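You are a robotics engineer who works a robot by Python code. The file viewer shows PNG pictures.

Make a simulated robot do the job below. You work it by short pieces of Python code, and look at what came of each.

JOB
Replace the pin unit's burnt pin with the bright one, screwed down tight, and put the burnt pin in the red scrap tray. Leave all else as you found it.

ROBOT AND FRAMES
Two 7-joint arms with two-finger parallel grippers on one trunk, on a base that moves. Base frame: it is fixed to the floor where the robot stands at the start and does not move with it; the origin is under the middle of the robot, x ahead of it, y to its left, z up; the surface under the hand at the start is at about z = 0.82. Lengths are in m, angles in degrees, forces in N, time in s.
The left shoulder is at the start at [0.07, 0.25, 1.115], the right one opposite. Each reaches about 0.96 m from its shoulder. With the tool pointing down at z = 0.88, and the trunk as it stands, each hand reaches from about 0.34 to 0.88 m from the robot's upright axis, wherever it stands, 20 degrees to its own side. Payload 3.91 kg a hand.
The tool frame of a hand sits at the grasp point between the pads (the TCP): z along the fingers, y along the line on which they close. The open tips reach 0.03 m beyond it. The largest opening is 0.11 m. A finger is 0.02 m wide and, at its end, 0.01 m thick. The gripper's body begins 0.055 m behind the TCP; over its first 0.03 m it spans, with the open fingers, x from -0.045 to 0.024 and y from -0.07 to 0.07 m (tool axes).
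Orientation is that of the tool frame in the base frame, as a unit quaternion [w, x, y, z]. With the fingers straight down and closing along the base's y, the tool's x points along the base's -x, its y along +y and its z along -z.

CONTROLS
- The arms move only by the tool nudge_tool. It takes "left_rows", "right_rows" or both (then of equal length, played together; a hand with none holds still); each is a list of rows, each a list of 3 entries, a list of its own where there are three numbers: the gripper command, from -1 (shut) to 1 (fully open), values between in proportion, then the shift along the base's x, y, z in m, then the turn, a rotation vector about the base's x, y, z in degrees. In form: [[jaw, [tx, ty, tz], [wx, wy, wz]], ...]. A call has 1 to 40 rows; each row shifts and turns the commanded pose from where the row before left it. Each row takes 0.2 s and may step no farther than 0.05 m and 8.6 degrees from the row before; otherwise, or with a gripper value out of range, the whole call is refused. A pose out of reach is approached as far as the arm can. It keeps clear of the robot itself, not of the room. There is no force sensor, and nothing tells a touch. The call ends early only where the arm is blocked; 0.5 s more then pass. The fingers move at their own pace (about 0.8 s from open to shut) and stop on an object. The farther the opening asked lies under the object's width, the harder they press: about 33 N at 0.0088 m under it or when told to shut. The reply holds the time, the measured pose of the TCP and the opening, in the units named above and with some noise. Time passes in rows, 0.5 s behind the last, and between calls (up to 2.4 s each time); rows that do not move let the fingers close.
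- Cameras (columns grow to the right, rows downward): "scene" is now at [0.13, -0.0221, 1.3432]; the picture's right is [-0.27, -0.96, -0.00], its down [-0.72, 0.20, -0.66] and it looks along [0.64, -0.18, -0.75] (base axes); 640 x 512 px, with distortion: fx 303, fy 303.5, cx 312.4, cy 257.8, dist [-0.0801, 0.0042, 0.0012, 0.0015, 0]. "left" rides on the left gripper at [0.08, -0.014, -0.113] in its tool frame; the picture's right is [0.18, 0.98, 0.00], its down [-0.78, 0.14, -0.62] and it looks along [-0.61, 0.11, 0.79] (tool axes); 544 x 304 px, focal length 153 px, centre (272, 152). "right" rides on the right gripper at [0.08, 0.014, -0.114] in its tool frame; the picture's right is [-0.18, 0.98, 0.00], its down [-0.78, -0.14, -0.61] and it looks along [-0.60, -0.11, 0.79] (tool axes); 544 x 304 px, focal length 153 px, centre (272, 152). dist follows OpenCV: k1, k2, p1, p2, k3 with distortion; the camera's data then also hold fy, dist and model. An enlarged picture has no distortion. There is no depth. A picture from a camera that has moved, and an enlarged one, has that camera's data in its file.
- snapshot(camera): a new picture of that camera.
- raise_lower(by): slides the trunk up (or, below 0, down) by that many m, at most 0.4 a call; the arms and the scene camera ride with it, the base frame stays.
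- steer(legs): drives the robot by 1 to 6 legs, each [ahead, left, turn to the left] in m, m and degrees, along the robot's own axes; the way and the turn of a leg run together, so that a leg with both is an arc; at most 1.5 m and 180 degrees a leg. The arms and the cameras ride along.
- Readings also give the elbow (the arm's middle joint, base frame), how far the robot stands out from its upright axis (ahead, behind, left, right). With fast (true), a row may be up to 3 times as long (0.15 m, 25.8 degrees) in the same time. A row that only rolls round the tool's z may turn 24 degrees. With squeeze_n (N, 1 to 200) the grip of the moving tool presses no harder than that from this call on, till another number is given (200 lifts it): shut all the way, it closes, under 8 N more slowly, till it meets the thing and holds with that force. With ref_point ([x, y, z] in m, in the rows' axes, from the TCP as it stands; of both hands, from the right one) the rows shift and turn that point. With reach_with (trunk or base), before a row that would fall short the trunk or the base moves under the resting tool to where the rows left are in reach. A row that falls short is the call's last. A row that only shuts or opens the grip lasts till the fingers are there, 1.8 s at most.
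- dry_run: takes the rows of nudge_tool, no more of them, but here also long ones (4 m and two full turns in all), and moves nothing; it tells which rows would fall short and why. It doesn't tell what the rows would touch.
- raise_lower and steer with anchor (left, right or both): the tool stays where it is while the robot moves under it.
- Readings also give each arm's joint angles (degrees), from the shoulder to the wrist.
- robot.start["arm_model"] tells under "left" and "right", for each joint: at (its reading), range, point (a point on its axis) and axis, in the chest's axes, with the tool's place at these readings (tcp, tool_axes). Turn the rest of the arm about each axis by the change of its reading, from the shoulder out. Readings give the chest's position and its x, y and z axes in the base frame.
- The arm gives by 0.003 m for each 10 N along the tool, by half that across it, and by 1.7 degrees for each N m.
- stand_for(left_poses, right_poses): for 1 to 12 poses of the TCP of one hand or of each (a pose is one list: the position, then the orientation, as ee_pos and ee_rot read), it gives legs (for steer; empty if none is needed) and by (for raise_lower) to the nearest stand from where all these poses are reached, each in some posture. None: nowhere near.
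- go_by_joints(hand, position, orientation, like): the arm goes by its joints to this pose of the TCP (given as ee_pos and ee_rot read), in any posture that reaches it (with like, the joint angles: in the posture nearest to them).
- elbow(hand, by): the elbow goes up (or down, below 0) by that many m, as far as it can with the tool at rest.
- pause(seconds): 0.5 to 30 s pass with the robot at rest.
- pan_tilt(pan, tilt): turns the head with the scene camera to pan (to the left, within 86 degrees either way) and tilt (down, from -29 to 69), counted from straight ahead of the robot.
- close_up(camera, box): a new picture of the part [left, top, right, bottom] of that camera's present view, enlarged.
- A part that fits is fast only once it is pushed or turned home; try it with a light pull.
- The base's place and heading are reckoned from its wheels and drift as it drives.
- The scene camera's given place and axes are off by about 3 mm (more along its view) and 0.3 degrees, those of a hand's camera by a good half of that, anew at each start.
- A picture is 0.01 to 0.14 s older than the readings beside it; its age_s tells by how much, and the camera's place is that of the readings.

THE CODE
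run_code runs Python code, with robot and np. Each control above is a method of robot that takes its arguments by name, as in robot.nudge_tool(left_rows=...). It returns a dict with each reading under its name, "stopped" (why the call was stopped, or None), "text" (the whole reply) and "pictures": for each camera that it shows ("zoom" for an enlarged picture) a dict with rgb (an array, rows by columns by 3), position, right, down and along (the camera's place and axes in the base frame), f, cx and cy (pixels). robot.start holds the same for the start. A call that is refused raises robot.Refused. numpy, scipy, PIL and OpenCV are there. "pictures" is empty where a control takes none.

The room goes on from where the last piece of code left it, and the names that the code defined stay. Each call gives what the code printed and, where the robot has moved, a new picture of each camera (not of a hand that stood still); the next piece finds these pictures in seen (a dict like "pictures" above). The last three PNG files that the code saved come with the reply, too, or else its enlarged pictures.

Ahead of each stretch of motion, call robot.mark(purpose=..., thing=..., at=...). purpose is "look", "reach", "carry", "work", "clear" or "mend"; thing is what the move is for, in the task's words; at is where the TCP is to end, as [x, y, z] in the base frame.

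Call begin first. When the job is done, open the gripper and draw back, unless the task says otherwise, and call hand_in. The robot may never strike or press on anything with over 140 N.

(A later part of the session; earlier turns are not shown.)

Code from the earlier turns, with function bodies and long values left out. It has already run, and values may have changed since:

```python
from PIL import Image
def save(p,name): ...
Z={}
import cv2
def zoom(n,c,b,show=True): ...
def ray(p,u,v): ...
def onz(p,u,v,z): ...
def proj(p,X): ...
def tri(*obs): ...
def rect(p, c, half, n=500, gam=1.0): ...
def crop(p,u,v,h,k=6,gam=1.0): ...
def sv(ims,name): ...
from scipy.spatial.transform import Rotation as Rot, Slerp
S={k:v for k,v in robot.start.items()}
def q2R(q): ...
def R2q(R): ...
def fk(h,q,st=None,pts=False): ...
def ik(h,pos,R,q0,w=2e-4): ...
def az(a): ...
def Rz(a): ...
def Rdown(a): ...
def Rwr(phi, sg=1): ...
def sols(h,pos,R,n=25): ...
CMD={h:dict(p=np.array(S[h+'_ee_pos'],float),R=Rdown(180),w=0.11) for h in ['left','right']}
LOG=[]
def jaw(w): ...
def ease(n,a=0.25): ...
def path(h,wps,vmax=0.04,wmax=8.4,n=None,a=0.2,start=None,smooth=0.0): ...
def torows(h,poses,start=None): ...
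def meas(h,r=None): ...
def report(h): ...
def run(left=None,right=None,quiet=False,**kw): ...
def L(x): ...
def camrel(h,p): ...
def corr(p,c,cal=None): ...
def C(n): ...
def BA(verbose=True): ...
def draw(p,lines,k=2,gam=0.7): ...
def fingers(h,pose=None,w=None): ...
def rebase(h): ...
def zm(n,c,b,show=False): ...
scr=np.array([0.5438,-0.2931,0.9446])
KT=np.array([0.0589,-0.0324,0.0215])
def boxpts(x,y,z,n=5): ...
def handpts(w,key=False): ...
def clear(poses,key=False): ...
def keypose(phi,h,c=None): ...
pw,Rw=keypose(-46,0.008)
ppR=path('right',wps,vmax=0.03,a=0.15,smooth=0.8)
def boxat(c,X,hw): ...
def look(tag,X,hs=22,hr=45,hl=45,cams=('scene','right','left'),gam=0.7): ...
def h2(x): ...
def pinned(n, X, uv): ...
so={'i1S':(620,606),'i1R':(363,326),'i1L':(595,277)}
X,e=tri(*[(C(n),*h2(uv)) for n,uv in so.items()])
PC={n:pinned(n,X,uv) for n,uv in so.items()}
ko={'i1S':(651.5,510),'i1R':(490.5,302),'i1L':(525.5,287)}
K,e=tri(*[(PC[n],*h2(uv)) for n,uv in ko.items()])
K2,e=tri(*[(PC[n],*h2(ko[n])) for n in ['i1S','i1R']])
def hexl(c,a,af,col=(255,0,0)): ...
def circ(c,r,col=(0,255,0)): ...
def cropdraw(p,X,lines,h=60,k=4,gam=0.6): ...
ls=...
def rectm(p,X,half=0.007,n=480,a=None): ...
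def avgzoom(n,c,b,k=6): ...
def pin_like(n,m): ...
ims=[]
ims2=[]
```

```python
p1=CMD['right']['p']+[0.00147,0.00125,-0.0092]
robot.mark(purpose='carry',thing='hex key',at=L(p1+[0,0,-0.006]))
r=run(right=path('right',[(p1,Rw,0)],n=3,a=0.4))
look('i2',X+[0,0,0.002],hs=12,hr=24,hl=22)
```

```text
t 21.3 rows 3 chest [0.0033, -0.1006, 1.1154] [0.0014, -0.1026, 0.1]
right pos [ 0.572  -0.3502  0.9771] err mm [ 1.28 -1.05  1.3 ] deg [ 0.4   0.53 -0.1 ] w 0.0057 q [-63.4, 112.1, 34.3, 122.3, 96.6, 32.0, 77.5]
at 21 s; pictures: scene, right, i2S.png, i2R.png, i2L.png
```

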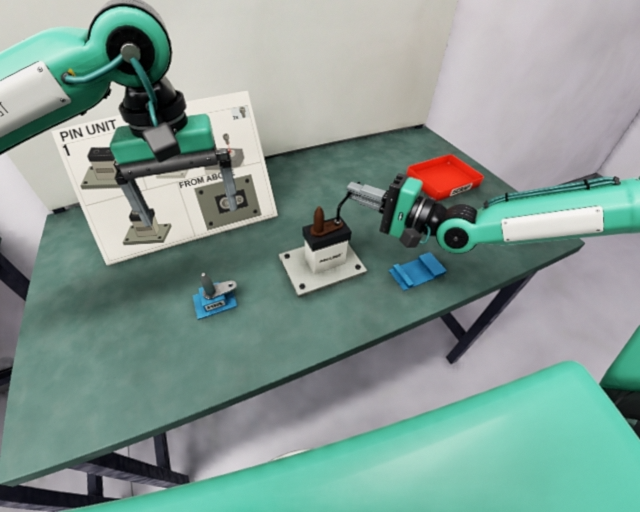

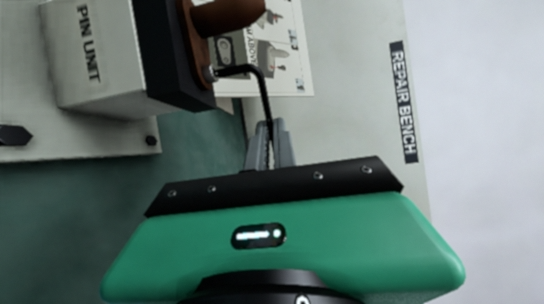

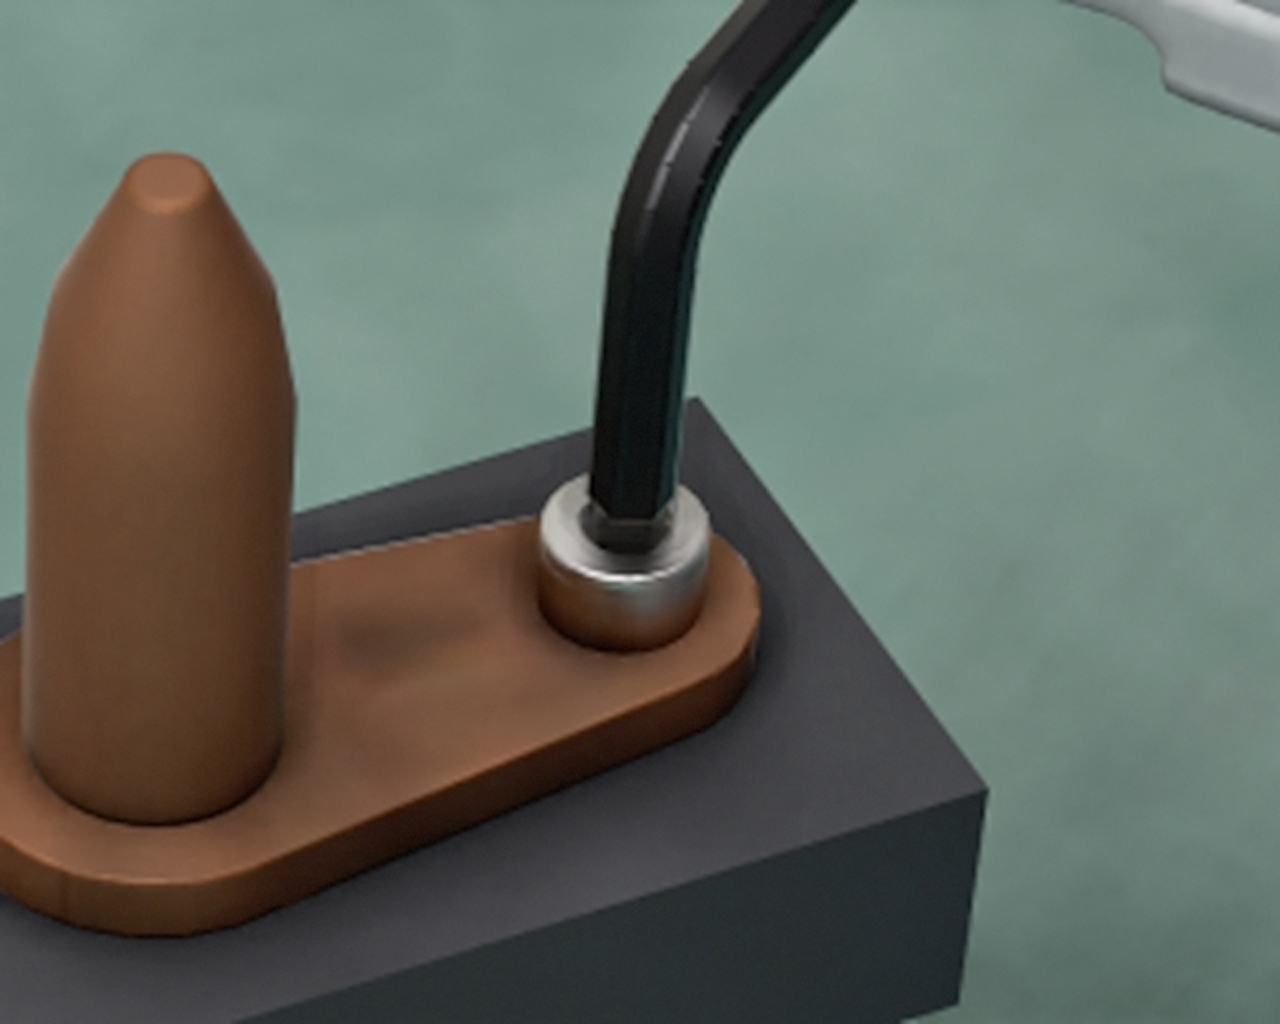

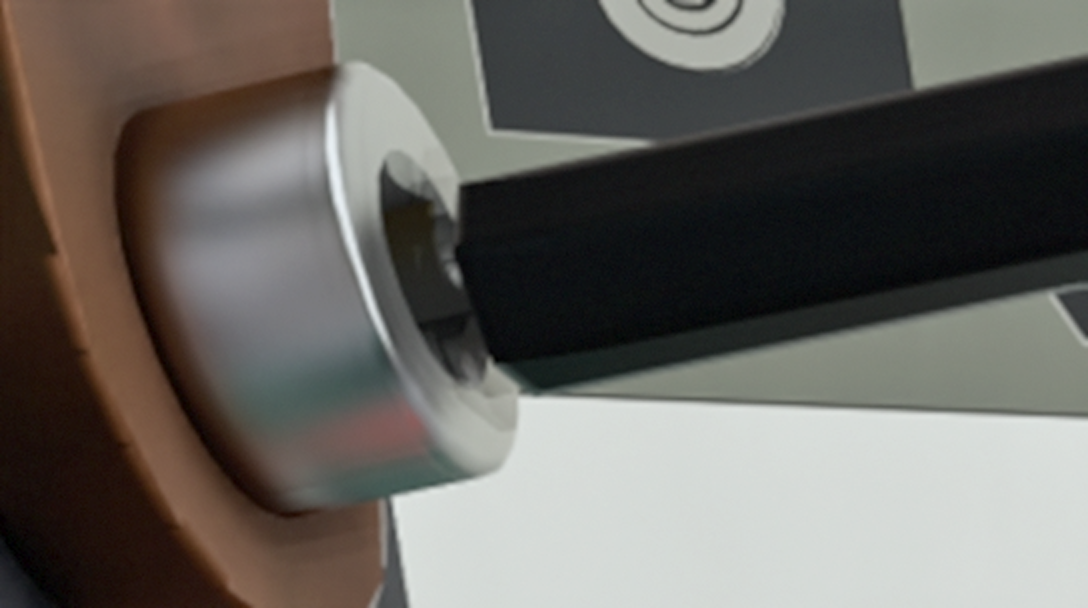

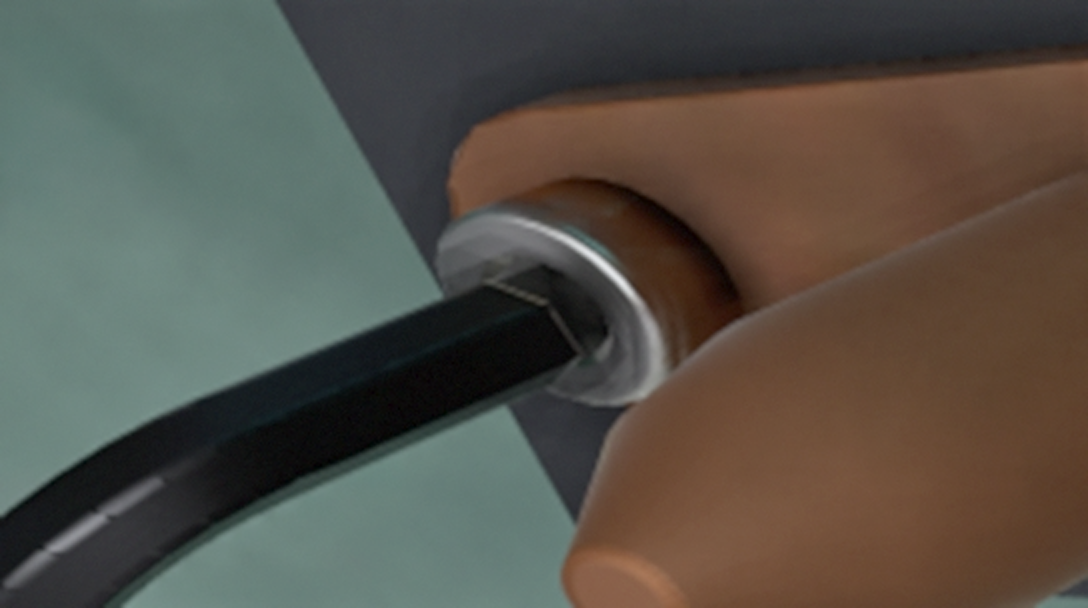

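```python
def rel(so,ko,X0=None):
    X0=X if X0 is None else X0
    PC={n:pinned(n,X0,uv) for n,uv in so.items()}
    K,e=tri(*[(PC[n],*h2(uv)) for n,uv in ko.items()]);print('rel mm',(K-X0)*1000,e);return K-X0,PC
d,PC=rel({'i2S':(626,522),'i2R':(431,267),'i2L':(548,308)},{'i2S':(632,493),'i2R':(497.5,289.5)})
K2=X+d
ls=[hexl(K2,-46,0.006),circ(X,0.0065),circ(X,0.0036)]
sv([cv2.resize(cropdraw(PC[n],X,ls,h,250/h),(500,500)) for n,h in [('i2S',60),('i2R',130),('i2L',90)]],'a.png')
for c,rr in LOG[-3:]: print(rr['right_ee_pos'],fk('right',rr['right_joint angles'],rr)[0],c['right']['p'])
```

```text
rel mm [ 0.9728 -0.6794  1.9485] [0.03, 0.03]
[0.4499, -0.4417, 0.919] [ 0.4463 -0.4404  0.9207] [ 0.4486 -0.443   0.9182]
[0.5692, -0.3503, 0.9861] [ 0.5654 -0.3487  0.9886] [ 0.5692 -0.3504  0.985 ]
[0.572, -0.3502, 0.9771] [ 0.5674 -0.3473  0.979 ] [ 0.5707 -0.3492  0.9758]
at 21 s; pictures: a.png
```

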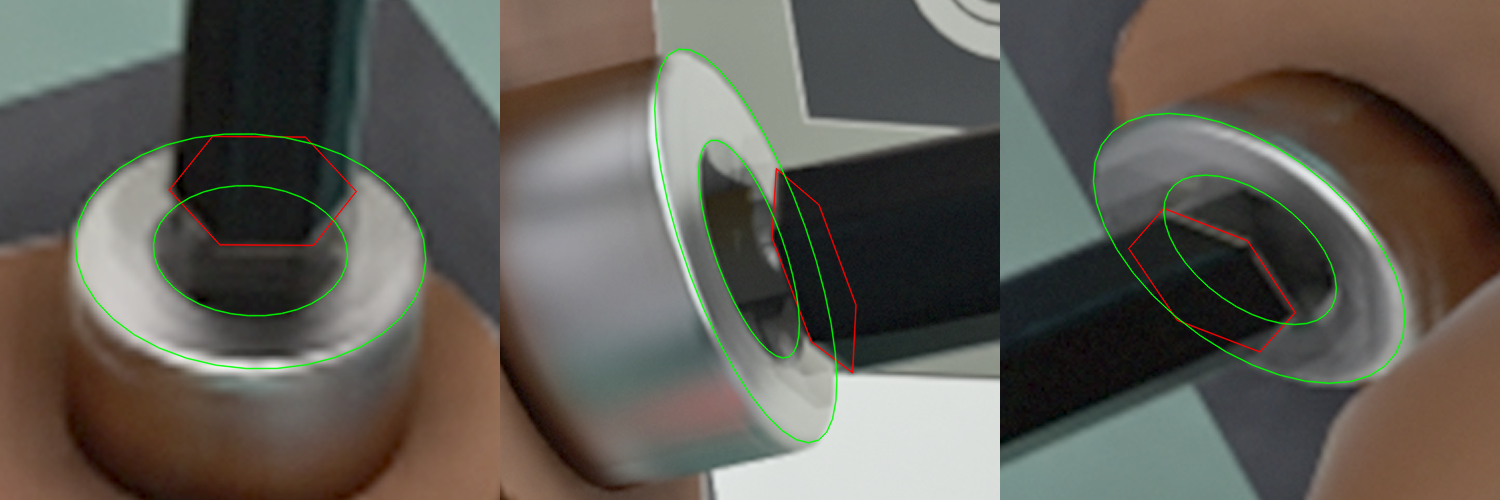

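```python
p2=CMD['right']['p']-[d[0],d[1],0]
robot.mark(purpose='carry',thing='hex key',at=L(p2+[0,0,-0.0065]))
r=run(right=[(p2+[0,0,-z],Rw,0) for z in (0.0003,0.0012,0.003,0.005,0.0065)])
look('i3',X+[0,0,0.008],hs=12,hr=40,hl=22)
```

```text
t 22.7 rows 5 chest [0.0031, -0.1007, 1.1151] [0.0014, -0.1026, 0.1]
right pos [ 0.5707 -0.3479  0.9712] err mm [0.95 0.57 1.9 ] deg [ 0.3   0.49 -0.06] w 0.0057 q [-57.1, 118.0, 23.7, 122.0, 98.5, 39.6, 78.6]
at 23 s; pictures: scene, right, i3S.png, i3R.png, i3L.png
```

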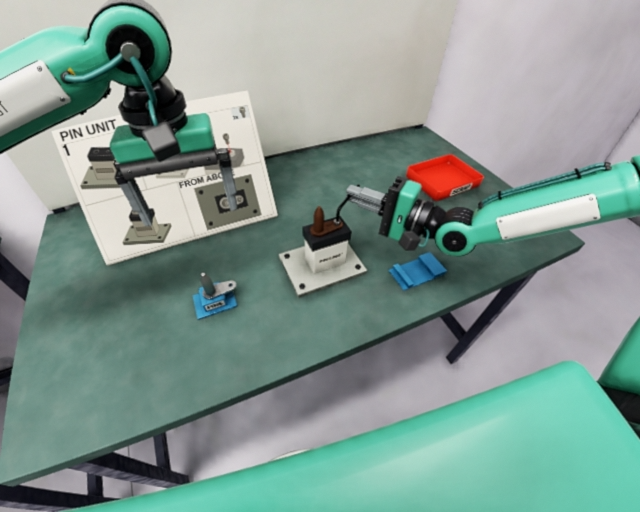

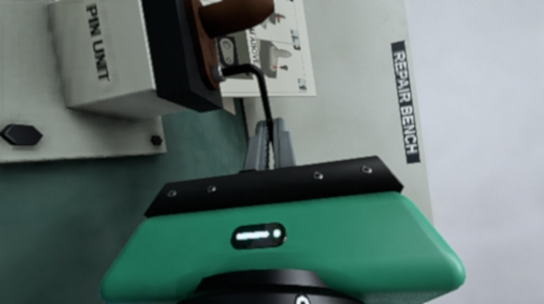

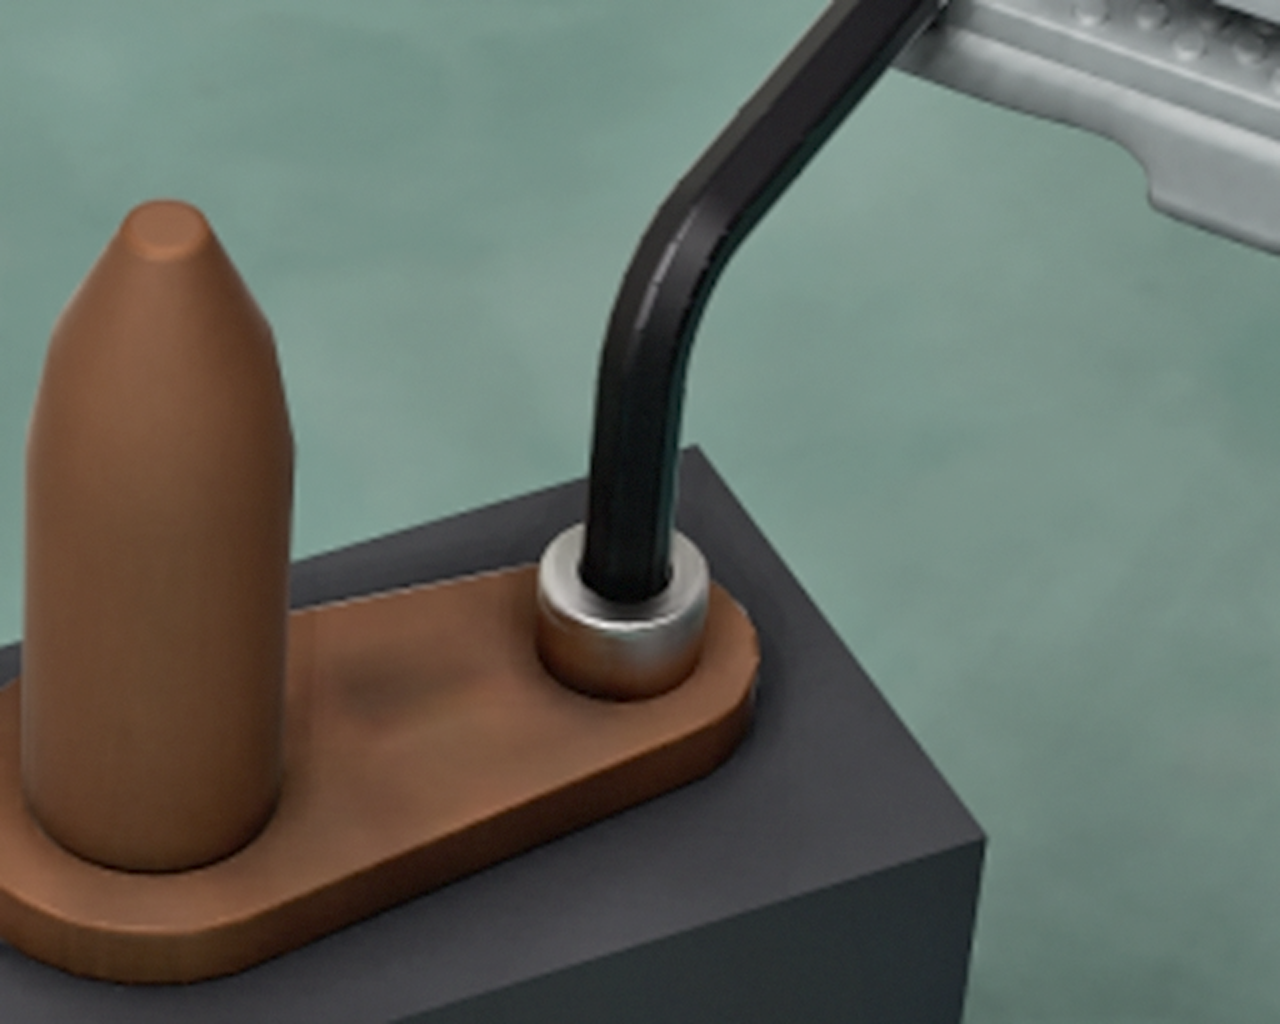

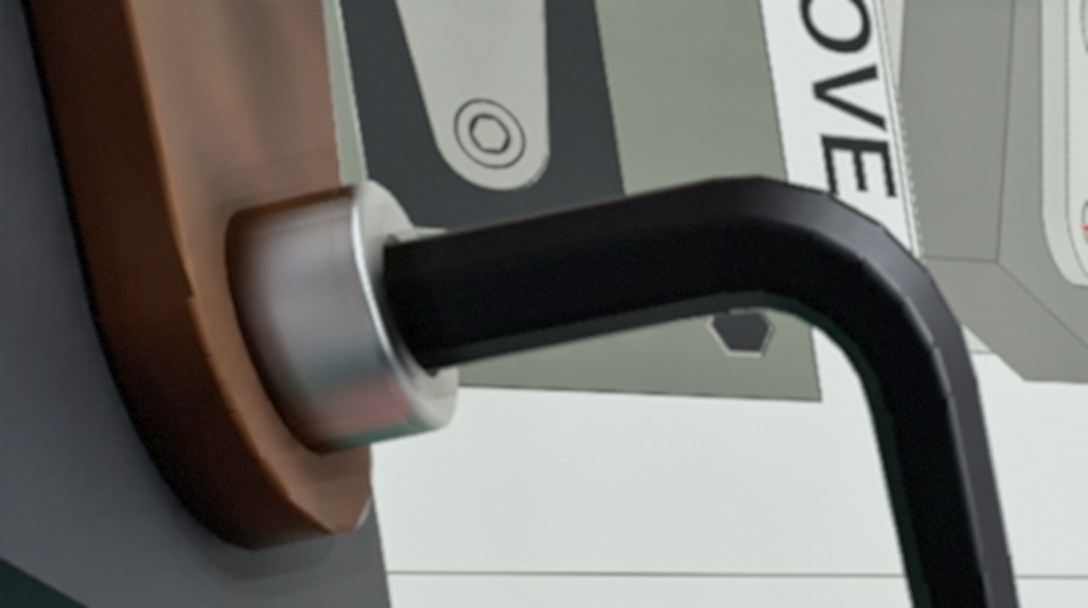

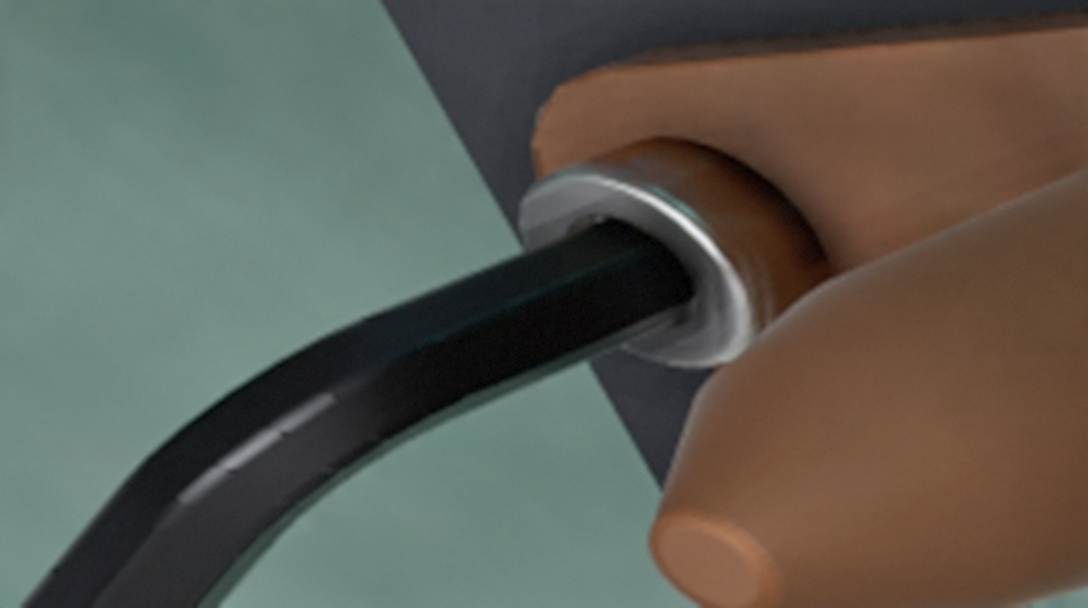

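```python
def conv(n1,uv,n2):
    a,b=Z[n1],Z[n2];u,v=h2(uv);u2=(u-a['cx'])/a['f']*b['f']+b['cx'];v2=(v-a['cy'])/a['f']*b['f']+b['cy'];return ((u2+0.5)*2-0.5,(v2+0.5)*2-0.5)
tp=conv('i2R',(497.5,289.5),'i3R');print(tp)
pR=pinned('i3R',X,(411,305));o,dd=ray(pR,*h2(tp));t=((X-o)[:2]@dd[:2])/(dd[:2]@dd[:2]);print('tip rel',(o+t*dd-X)*1000)
def keywire(tip,phi,tilt=None):
    l=az(phi);n=az(phi+90);up=np.array([0,0,1.]);rb=0.0105;H=0.0324
    cl=[(np.zeros(3),l)]+[(up*(H-rb)+l*rb+rb*(-l*np.cos(a)+up*np.sin(a)),l*np.cos(a)-up*np.sin(a)) for a in np.linspace(0,np.pi/2,7)]+[(up*H+l*0.0913,-up)]
    Rt=np.eye(3) if tilt is None else Rot.from_rotvec(tilt,degrees=True).as_matrix()
    return [([tip+Rt@(c+0.00346*(np.cos(b)*m+np.sin(b)*n)) for c,m in cl],(255,0,0)) for b in np.arange(6)*np.pi/3]
zm('w0','scene',boxat('scene',X+[0.02,-0.02,0.02],32));zm('w0R','right',[190,40,330,140])
d0=proj(pinned('i3S',X,(624,569)),X)
pS=C('w0');pS['position']=pinned('i3S',X,(624,569))['position']
sv([draw(pS,keywire(X-[0,0,0.004],-46)+[circ(X,0.0065)])],'a.png')
pR2=C('w0R');pR2['position']=pR['position']
sv([draw(pR2,keywire(X-[0,0,0.004],-46)+[circ(X,0.0065)])],'b.png')
```

```text
(np.float64(340.6858190709046), np.float64(322.5595063453254))
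tip rel [ 0.0605 -0.0815 -4.4259]
at 23 s; pictures: a.png, b.png
```

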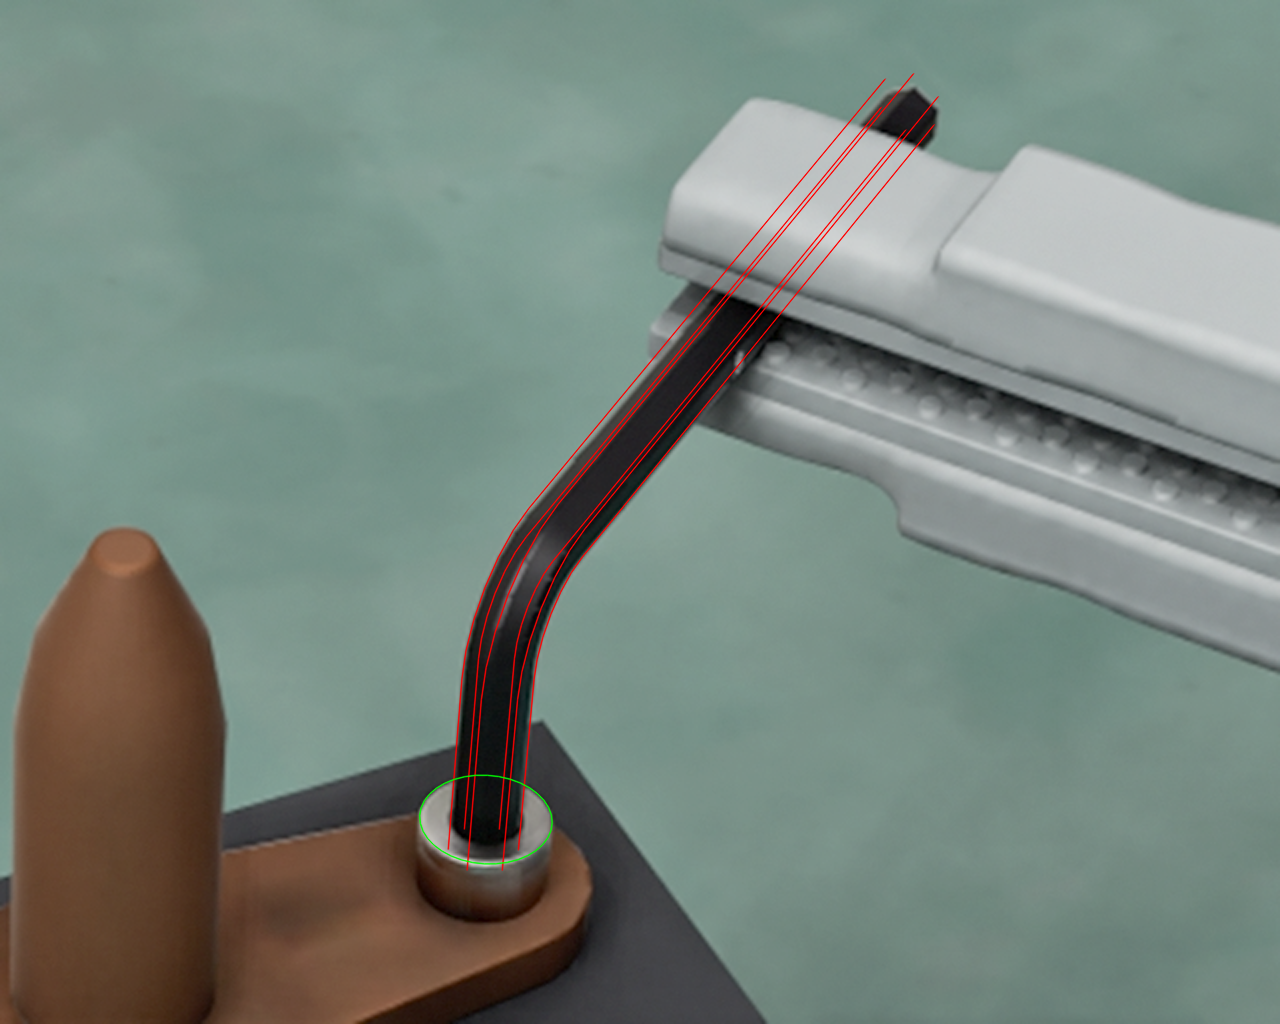

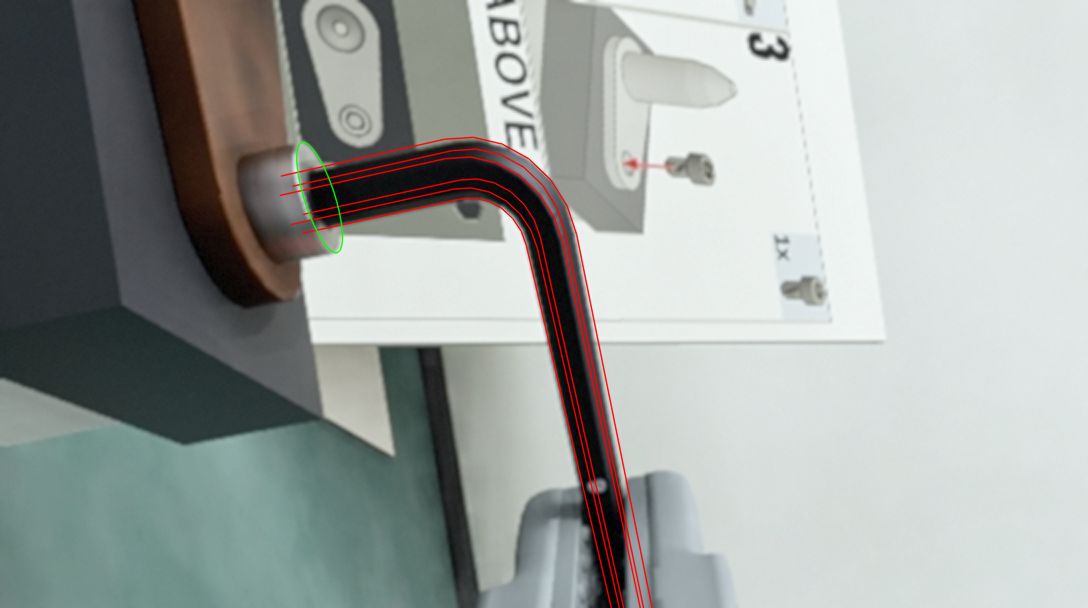

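```python
AX=CMD['right']['p']+CMD['right']['R']@KT;print(AX)
AXin=AX.copy()
def arc(ax,f0,f1,step=4,dz=0.0,KTl=None,a=0.25):
    KTl=KT if KTl is None else KTl
    n=max(2,int(np.ceil(abs(f1-f0)/step)));out=[]
    for s in ease(n,a):
        R=Rwr(f0+(f1-f0)*s);out.append((ax+[0,0,dz*min(1,3*s)]-R@KTl,R,0))
    return out
def wlook(tag,phi,depth=0.0046):
    zm(tag,'scene',boxat('scene',X+[0.02,-0.015,0.02],32));zm(tag+'R','right',[190,40,330,140])
    p=C(tag);p['position']=p['position']+pS['position']-C('w0')['position']
    sv([draw(p,keywire(X-[0,0,depth],phi)+[circ(X,0.0065)])],'a.png')
    q=dict(pR2);q['rgb']=Z[tag+'R']['rgb']
    sv([draw(q,keywire(X-[0,0,0.0044],-46))],'b.png')
    print('fk-cmd',(fk('right',S['right_joint angles'],S)[0]-CMD['right']['p'])*1000,'chest',S['chest axes'],Z[tag]['position'])
print('fk-cmd',(fk('right',S['right_joint angles'],S)[0]-CMD['right']['p'])*1000,'chest',S['chest axes'],Z['w0']['position'])
robot.mark(purpose='work',thing='screw',at=L(arc(AX,-46,-5)[-1][0]))
r=run(right=arc(AX,-46,-36,2.5,dz=-0.0006));AX=AX+[0,0,-0.0006]
wlook('w1',-36)
```

```text
[ 0.5443 -0.2912  0.9369]
fk-cmd [-2.4983  1.1603  4.0313] chest [[1.0, 0.0008, -0.0036], [-0.0008, 1.0, 0.001], [0.0036, -0.001, 1.0]] [ 0.1299 -0.1222  1.3438]
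t 23.9 rows 4 chest [0.003, -0.1005, 1.1152] [0.0014, -0.1026, 0.1]
right pos [ 0.5796 -0.3442  0.9696] err mm [ 0.29 -1.01  0.9 ] deg [0.46 0.62 0.  ] w 0.0057 q [-55.6, 123.8, 19.6, 115.5, 81.3, 44.6, 97.6]
fk-cmd [-3.2909  0.6488  3.8895] chest [[1.0, 0.0007, -0.0034], [-0.0007, 1.0, 0.0008], [0.0034, -0.0008, 1.0]] [ 0.1297 -0.122   1.344 ]
at 24 s; pictures: scene, right, a.png, b.png
```

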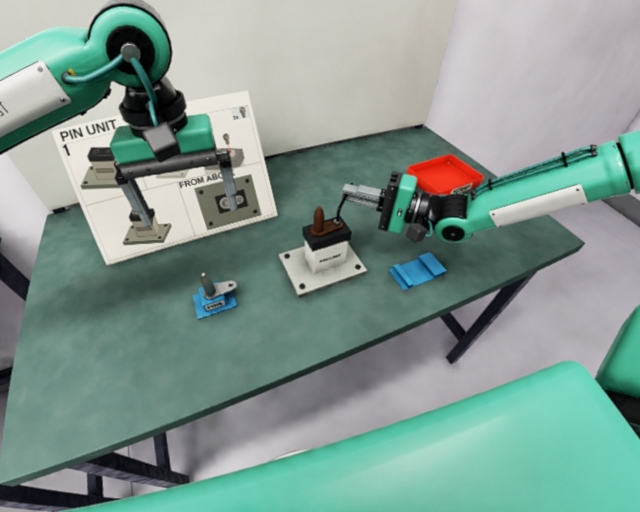

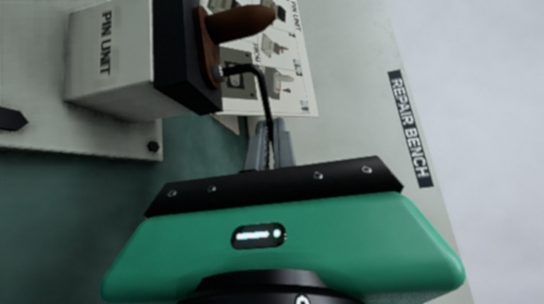

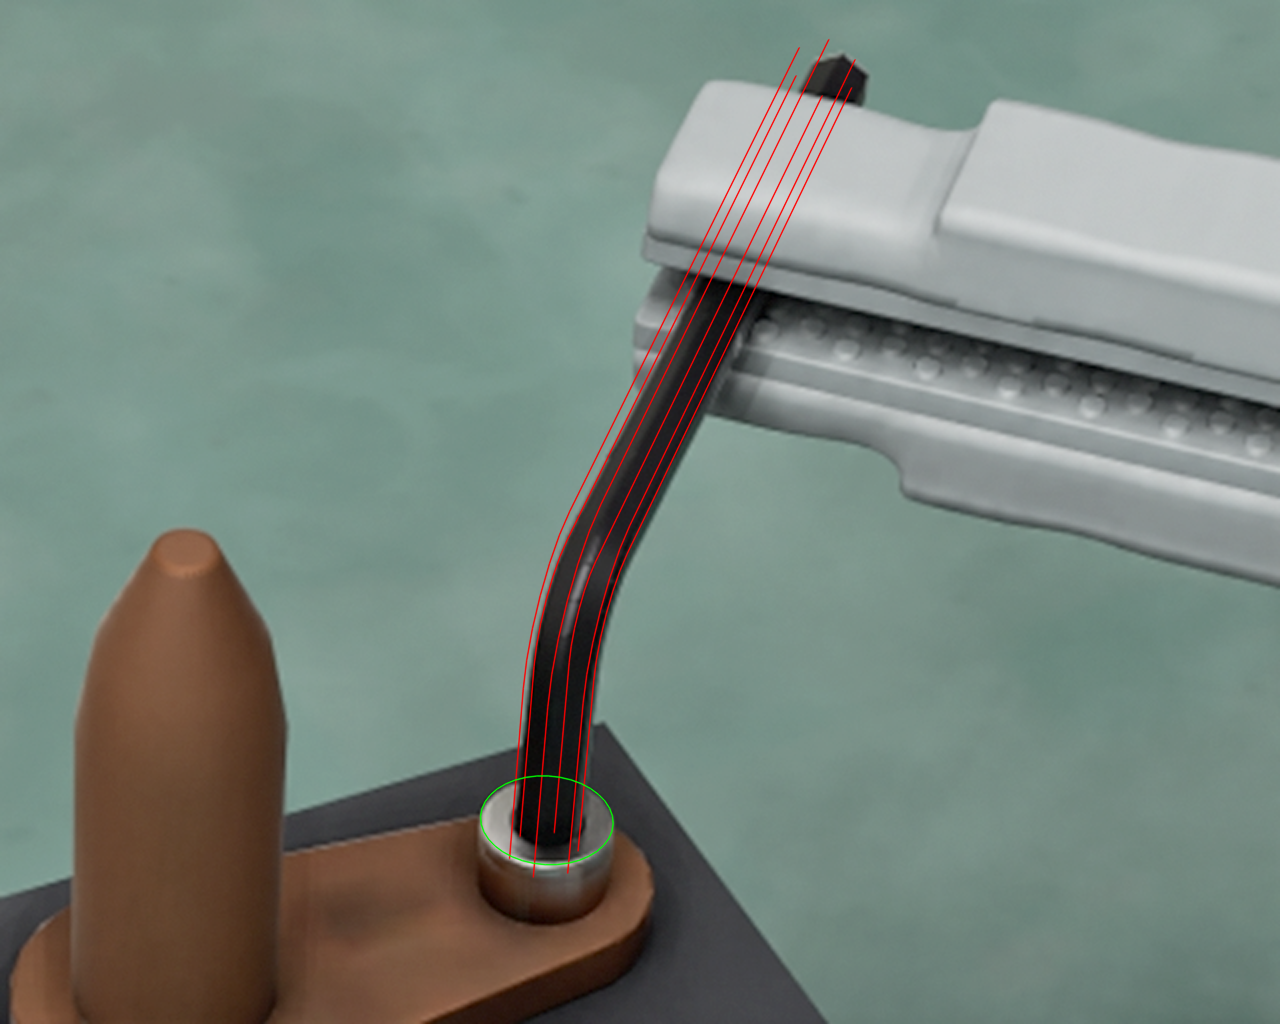

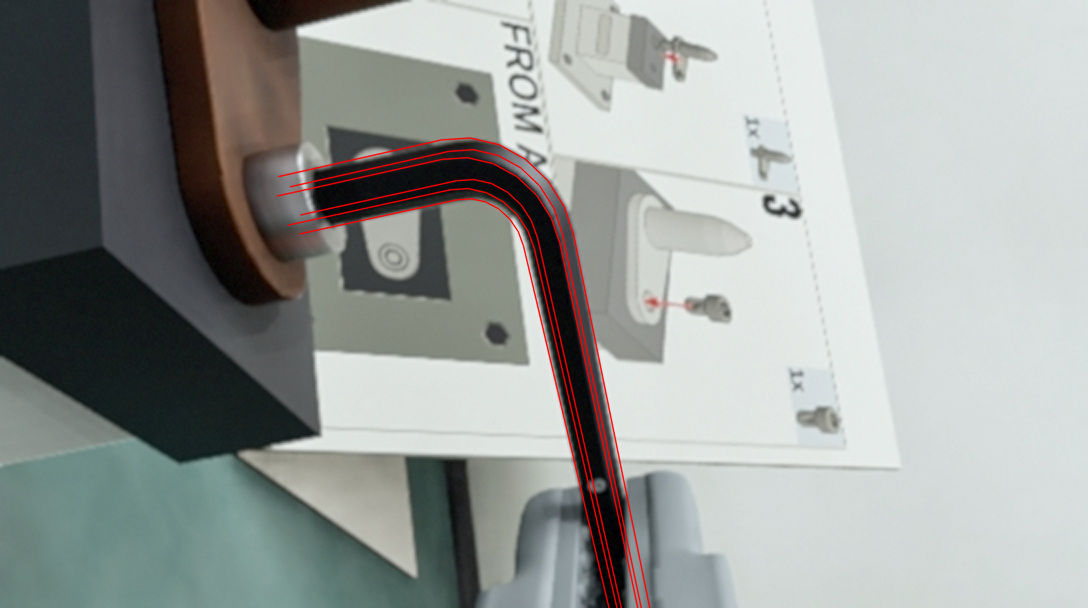

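```python
r=run(right=arc(AX,-36,-24,3))
wlook('w2',-24)
```

```text
t 24.9 rows 4 chest [0.0034, -0.1005, 1.1153] [0.0015, -0.1026, 0.1]
right pos [ 0.5904 -0.3353  0.971 ] err mm [ 1.04 -0.53  2.3 ] deg [0.61 0.53 0.01] w 0.0057 q [-57.0, 130.5, 18.1, 107.4, 67.6, 53.8, 112.6]
fk-cmd [-2.9058  1.2096  3.5951] chest [[1.0, 0.0007, -0.0038], [-0.0007, 1.0, 0.0008], [0.0038, -0.0008, 1.0]] [ 0.1302 -0.122   1.344 ]
at 25 s; pictures: scene, right, a.png, b.png
```

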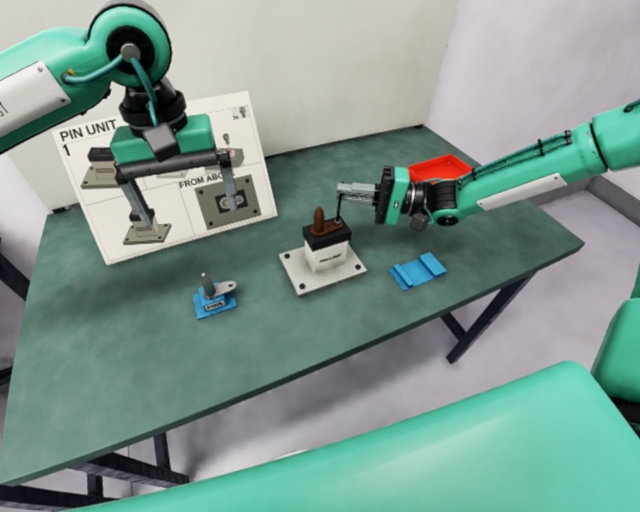

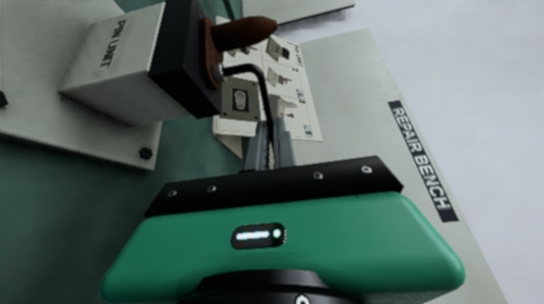

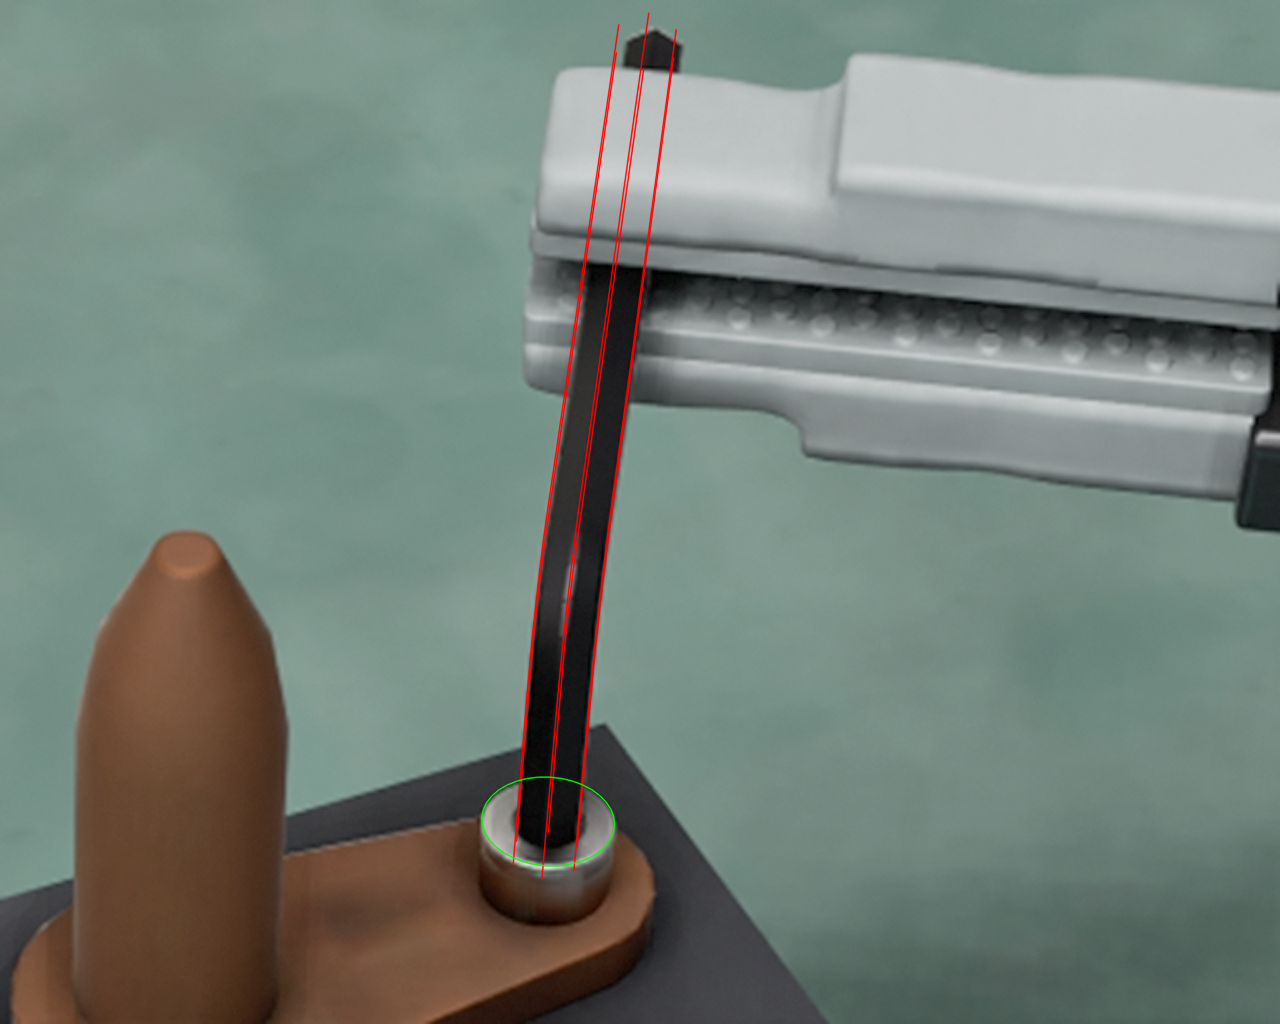

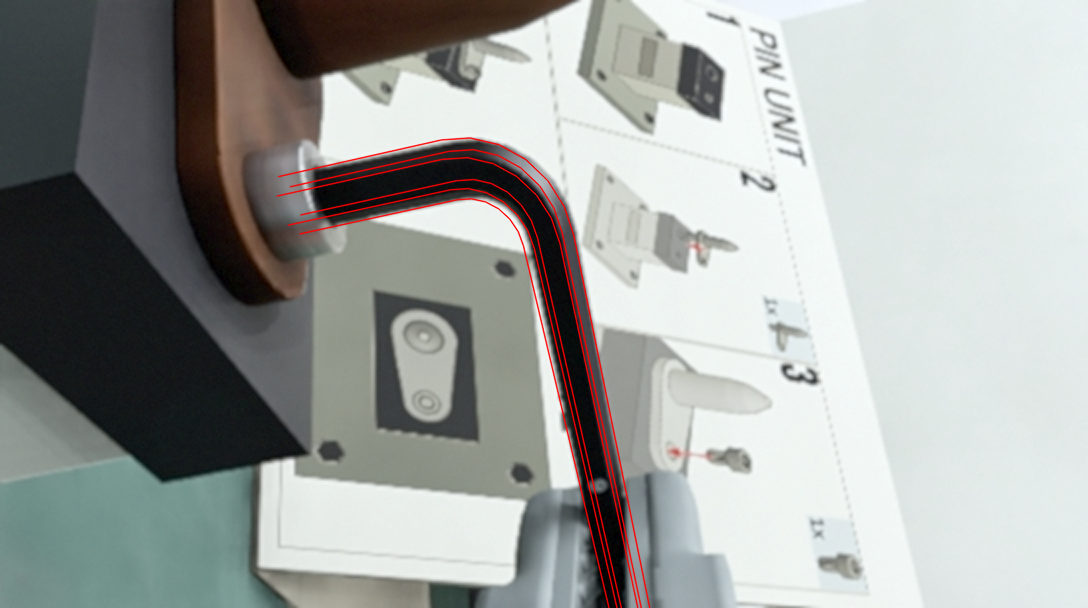

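```python
a1=arc(AX,-24,0,5);pe,Re,_=a1[-1]
print(robot.dry_run(right_rows=torows('right',a1+[(pe+[0,0,0.02],Re,0)]))['text'])
r=run(right=a1)
wlook('w3',0)
robot.mark(purpose='clear',thing='hex key',at=L(pe+[0,0,0.02]))
r=run(right=[(pe+[0,0,z],Re,0) for z in (0.003,0.010,0.02)])
look('o1',X+[0,0,0.002],hs=12,hr=24,hl=22,cams=('left',))
```

```text
every row is in reach
t 26.3 rows 5 chest [0.0029, -0.1005, 1.1158] [0.0014, -0.1027, 0.1]
right pos [ 0.6043 -0.3125  0.9701] err mm [1.1  0.17 1.4 ] deg [0.   0.97 0.  ] w 0.0057 q [-63.4, 141.0, 21.0, 90.8, 49.2, 73.3, 130.3]
fk-cmd [-4.0972  1.1751  4.7781] chest [[1.0, 0.0006, -0.0043], [-0.0006, 1.0, 0.0006], [0.0043, -0.0006, 1.0]] [ 0.1309 -0.1217  1.3437]
t 27.3 rows 3 chest [0.0027, -0.1006, 1.1158] [0.0014, -0.1026, 0.1]
right pos [ 0.6045 -0.3127  0.99  ] err mm [ 1.3  -0.03  1.3 ] deg [0.   0.81 0.  ] w 0.0057 q [-60.8, 140.6, 20.7, 91.9, 49.3, 72.7, 131.7]
at 27 s; pictures: scene, right, a.png, b.png, o1L.png
```

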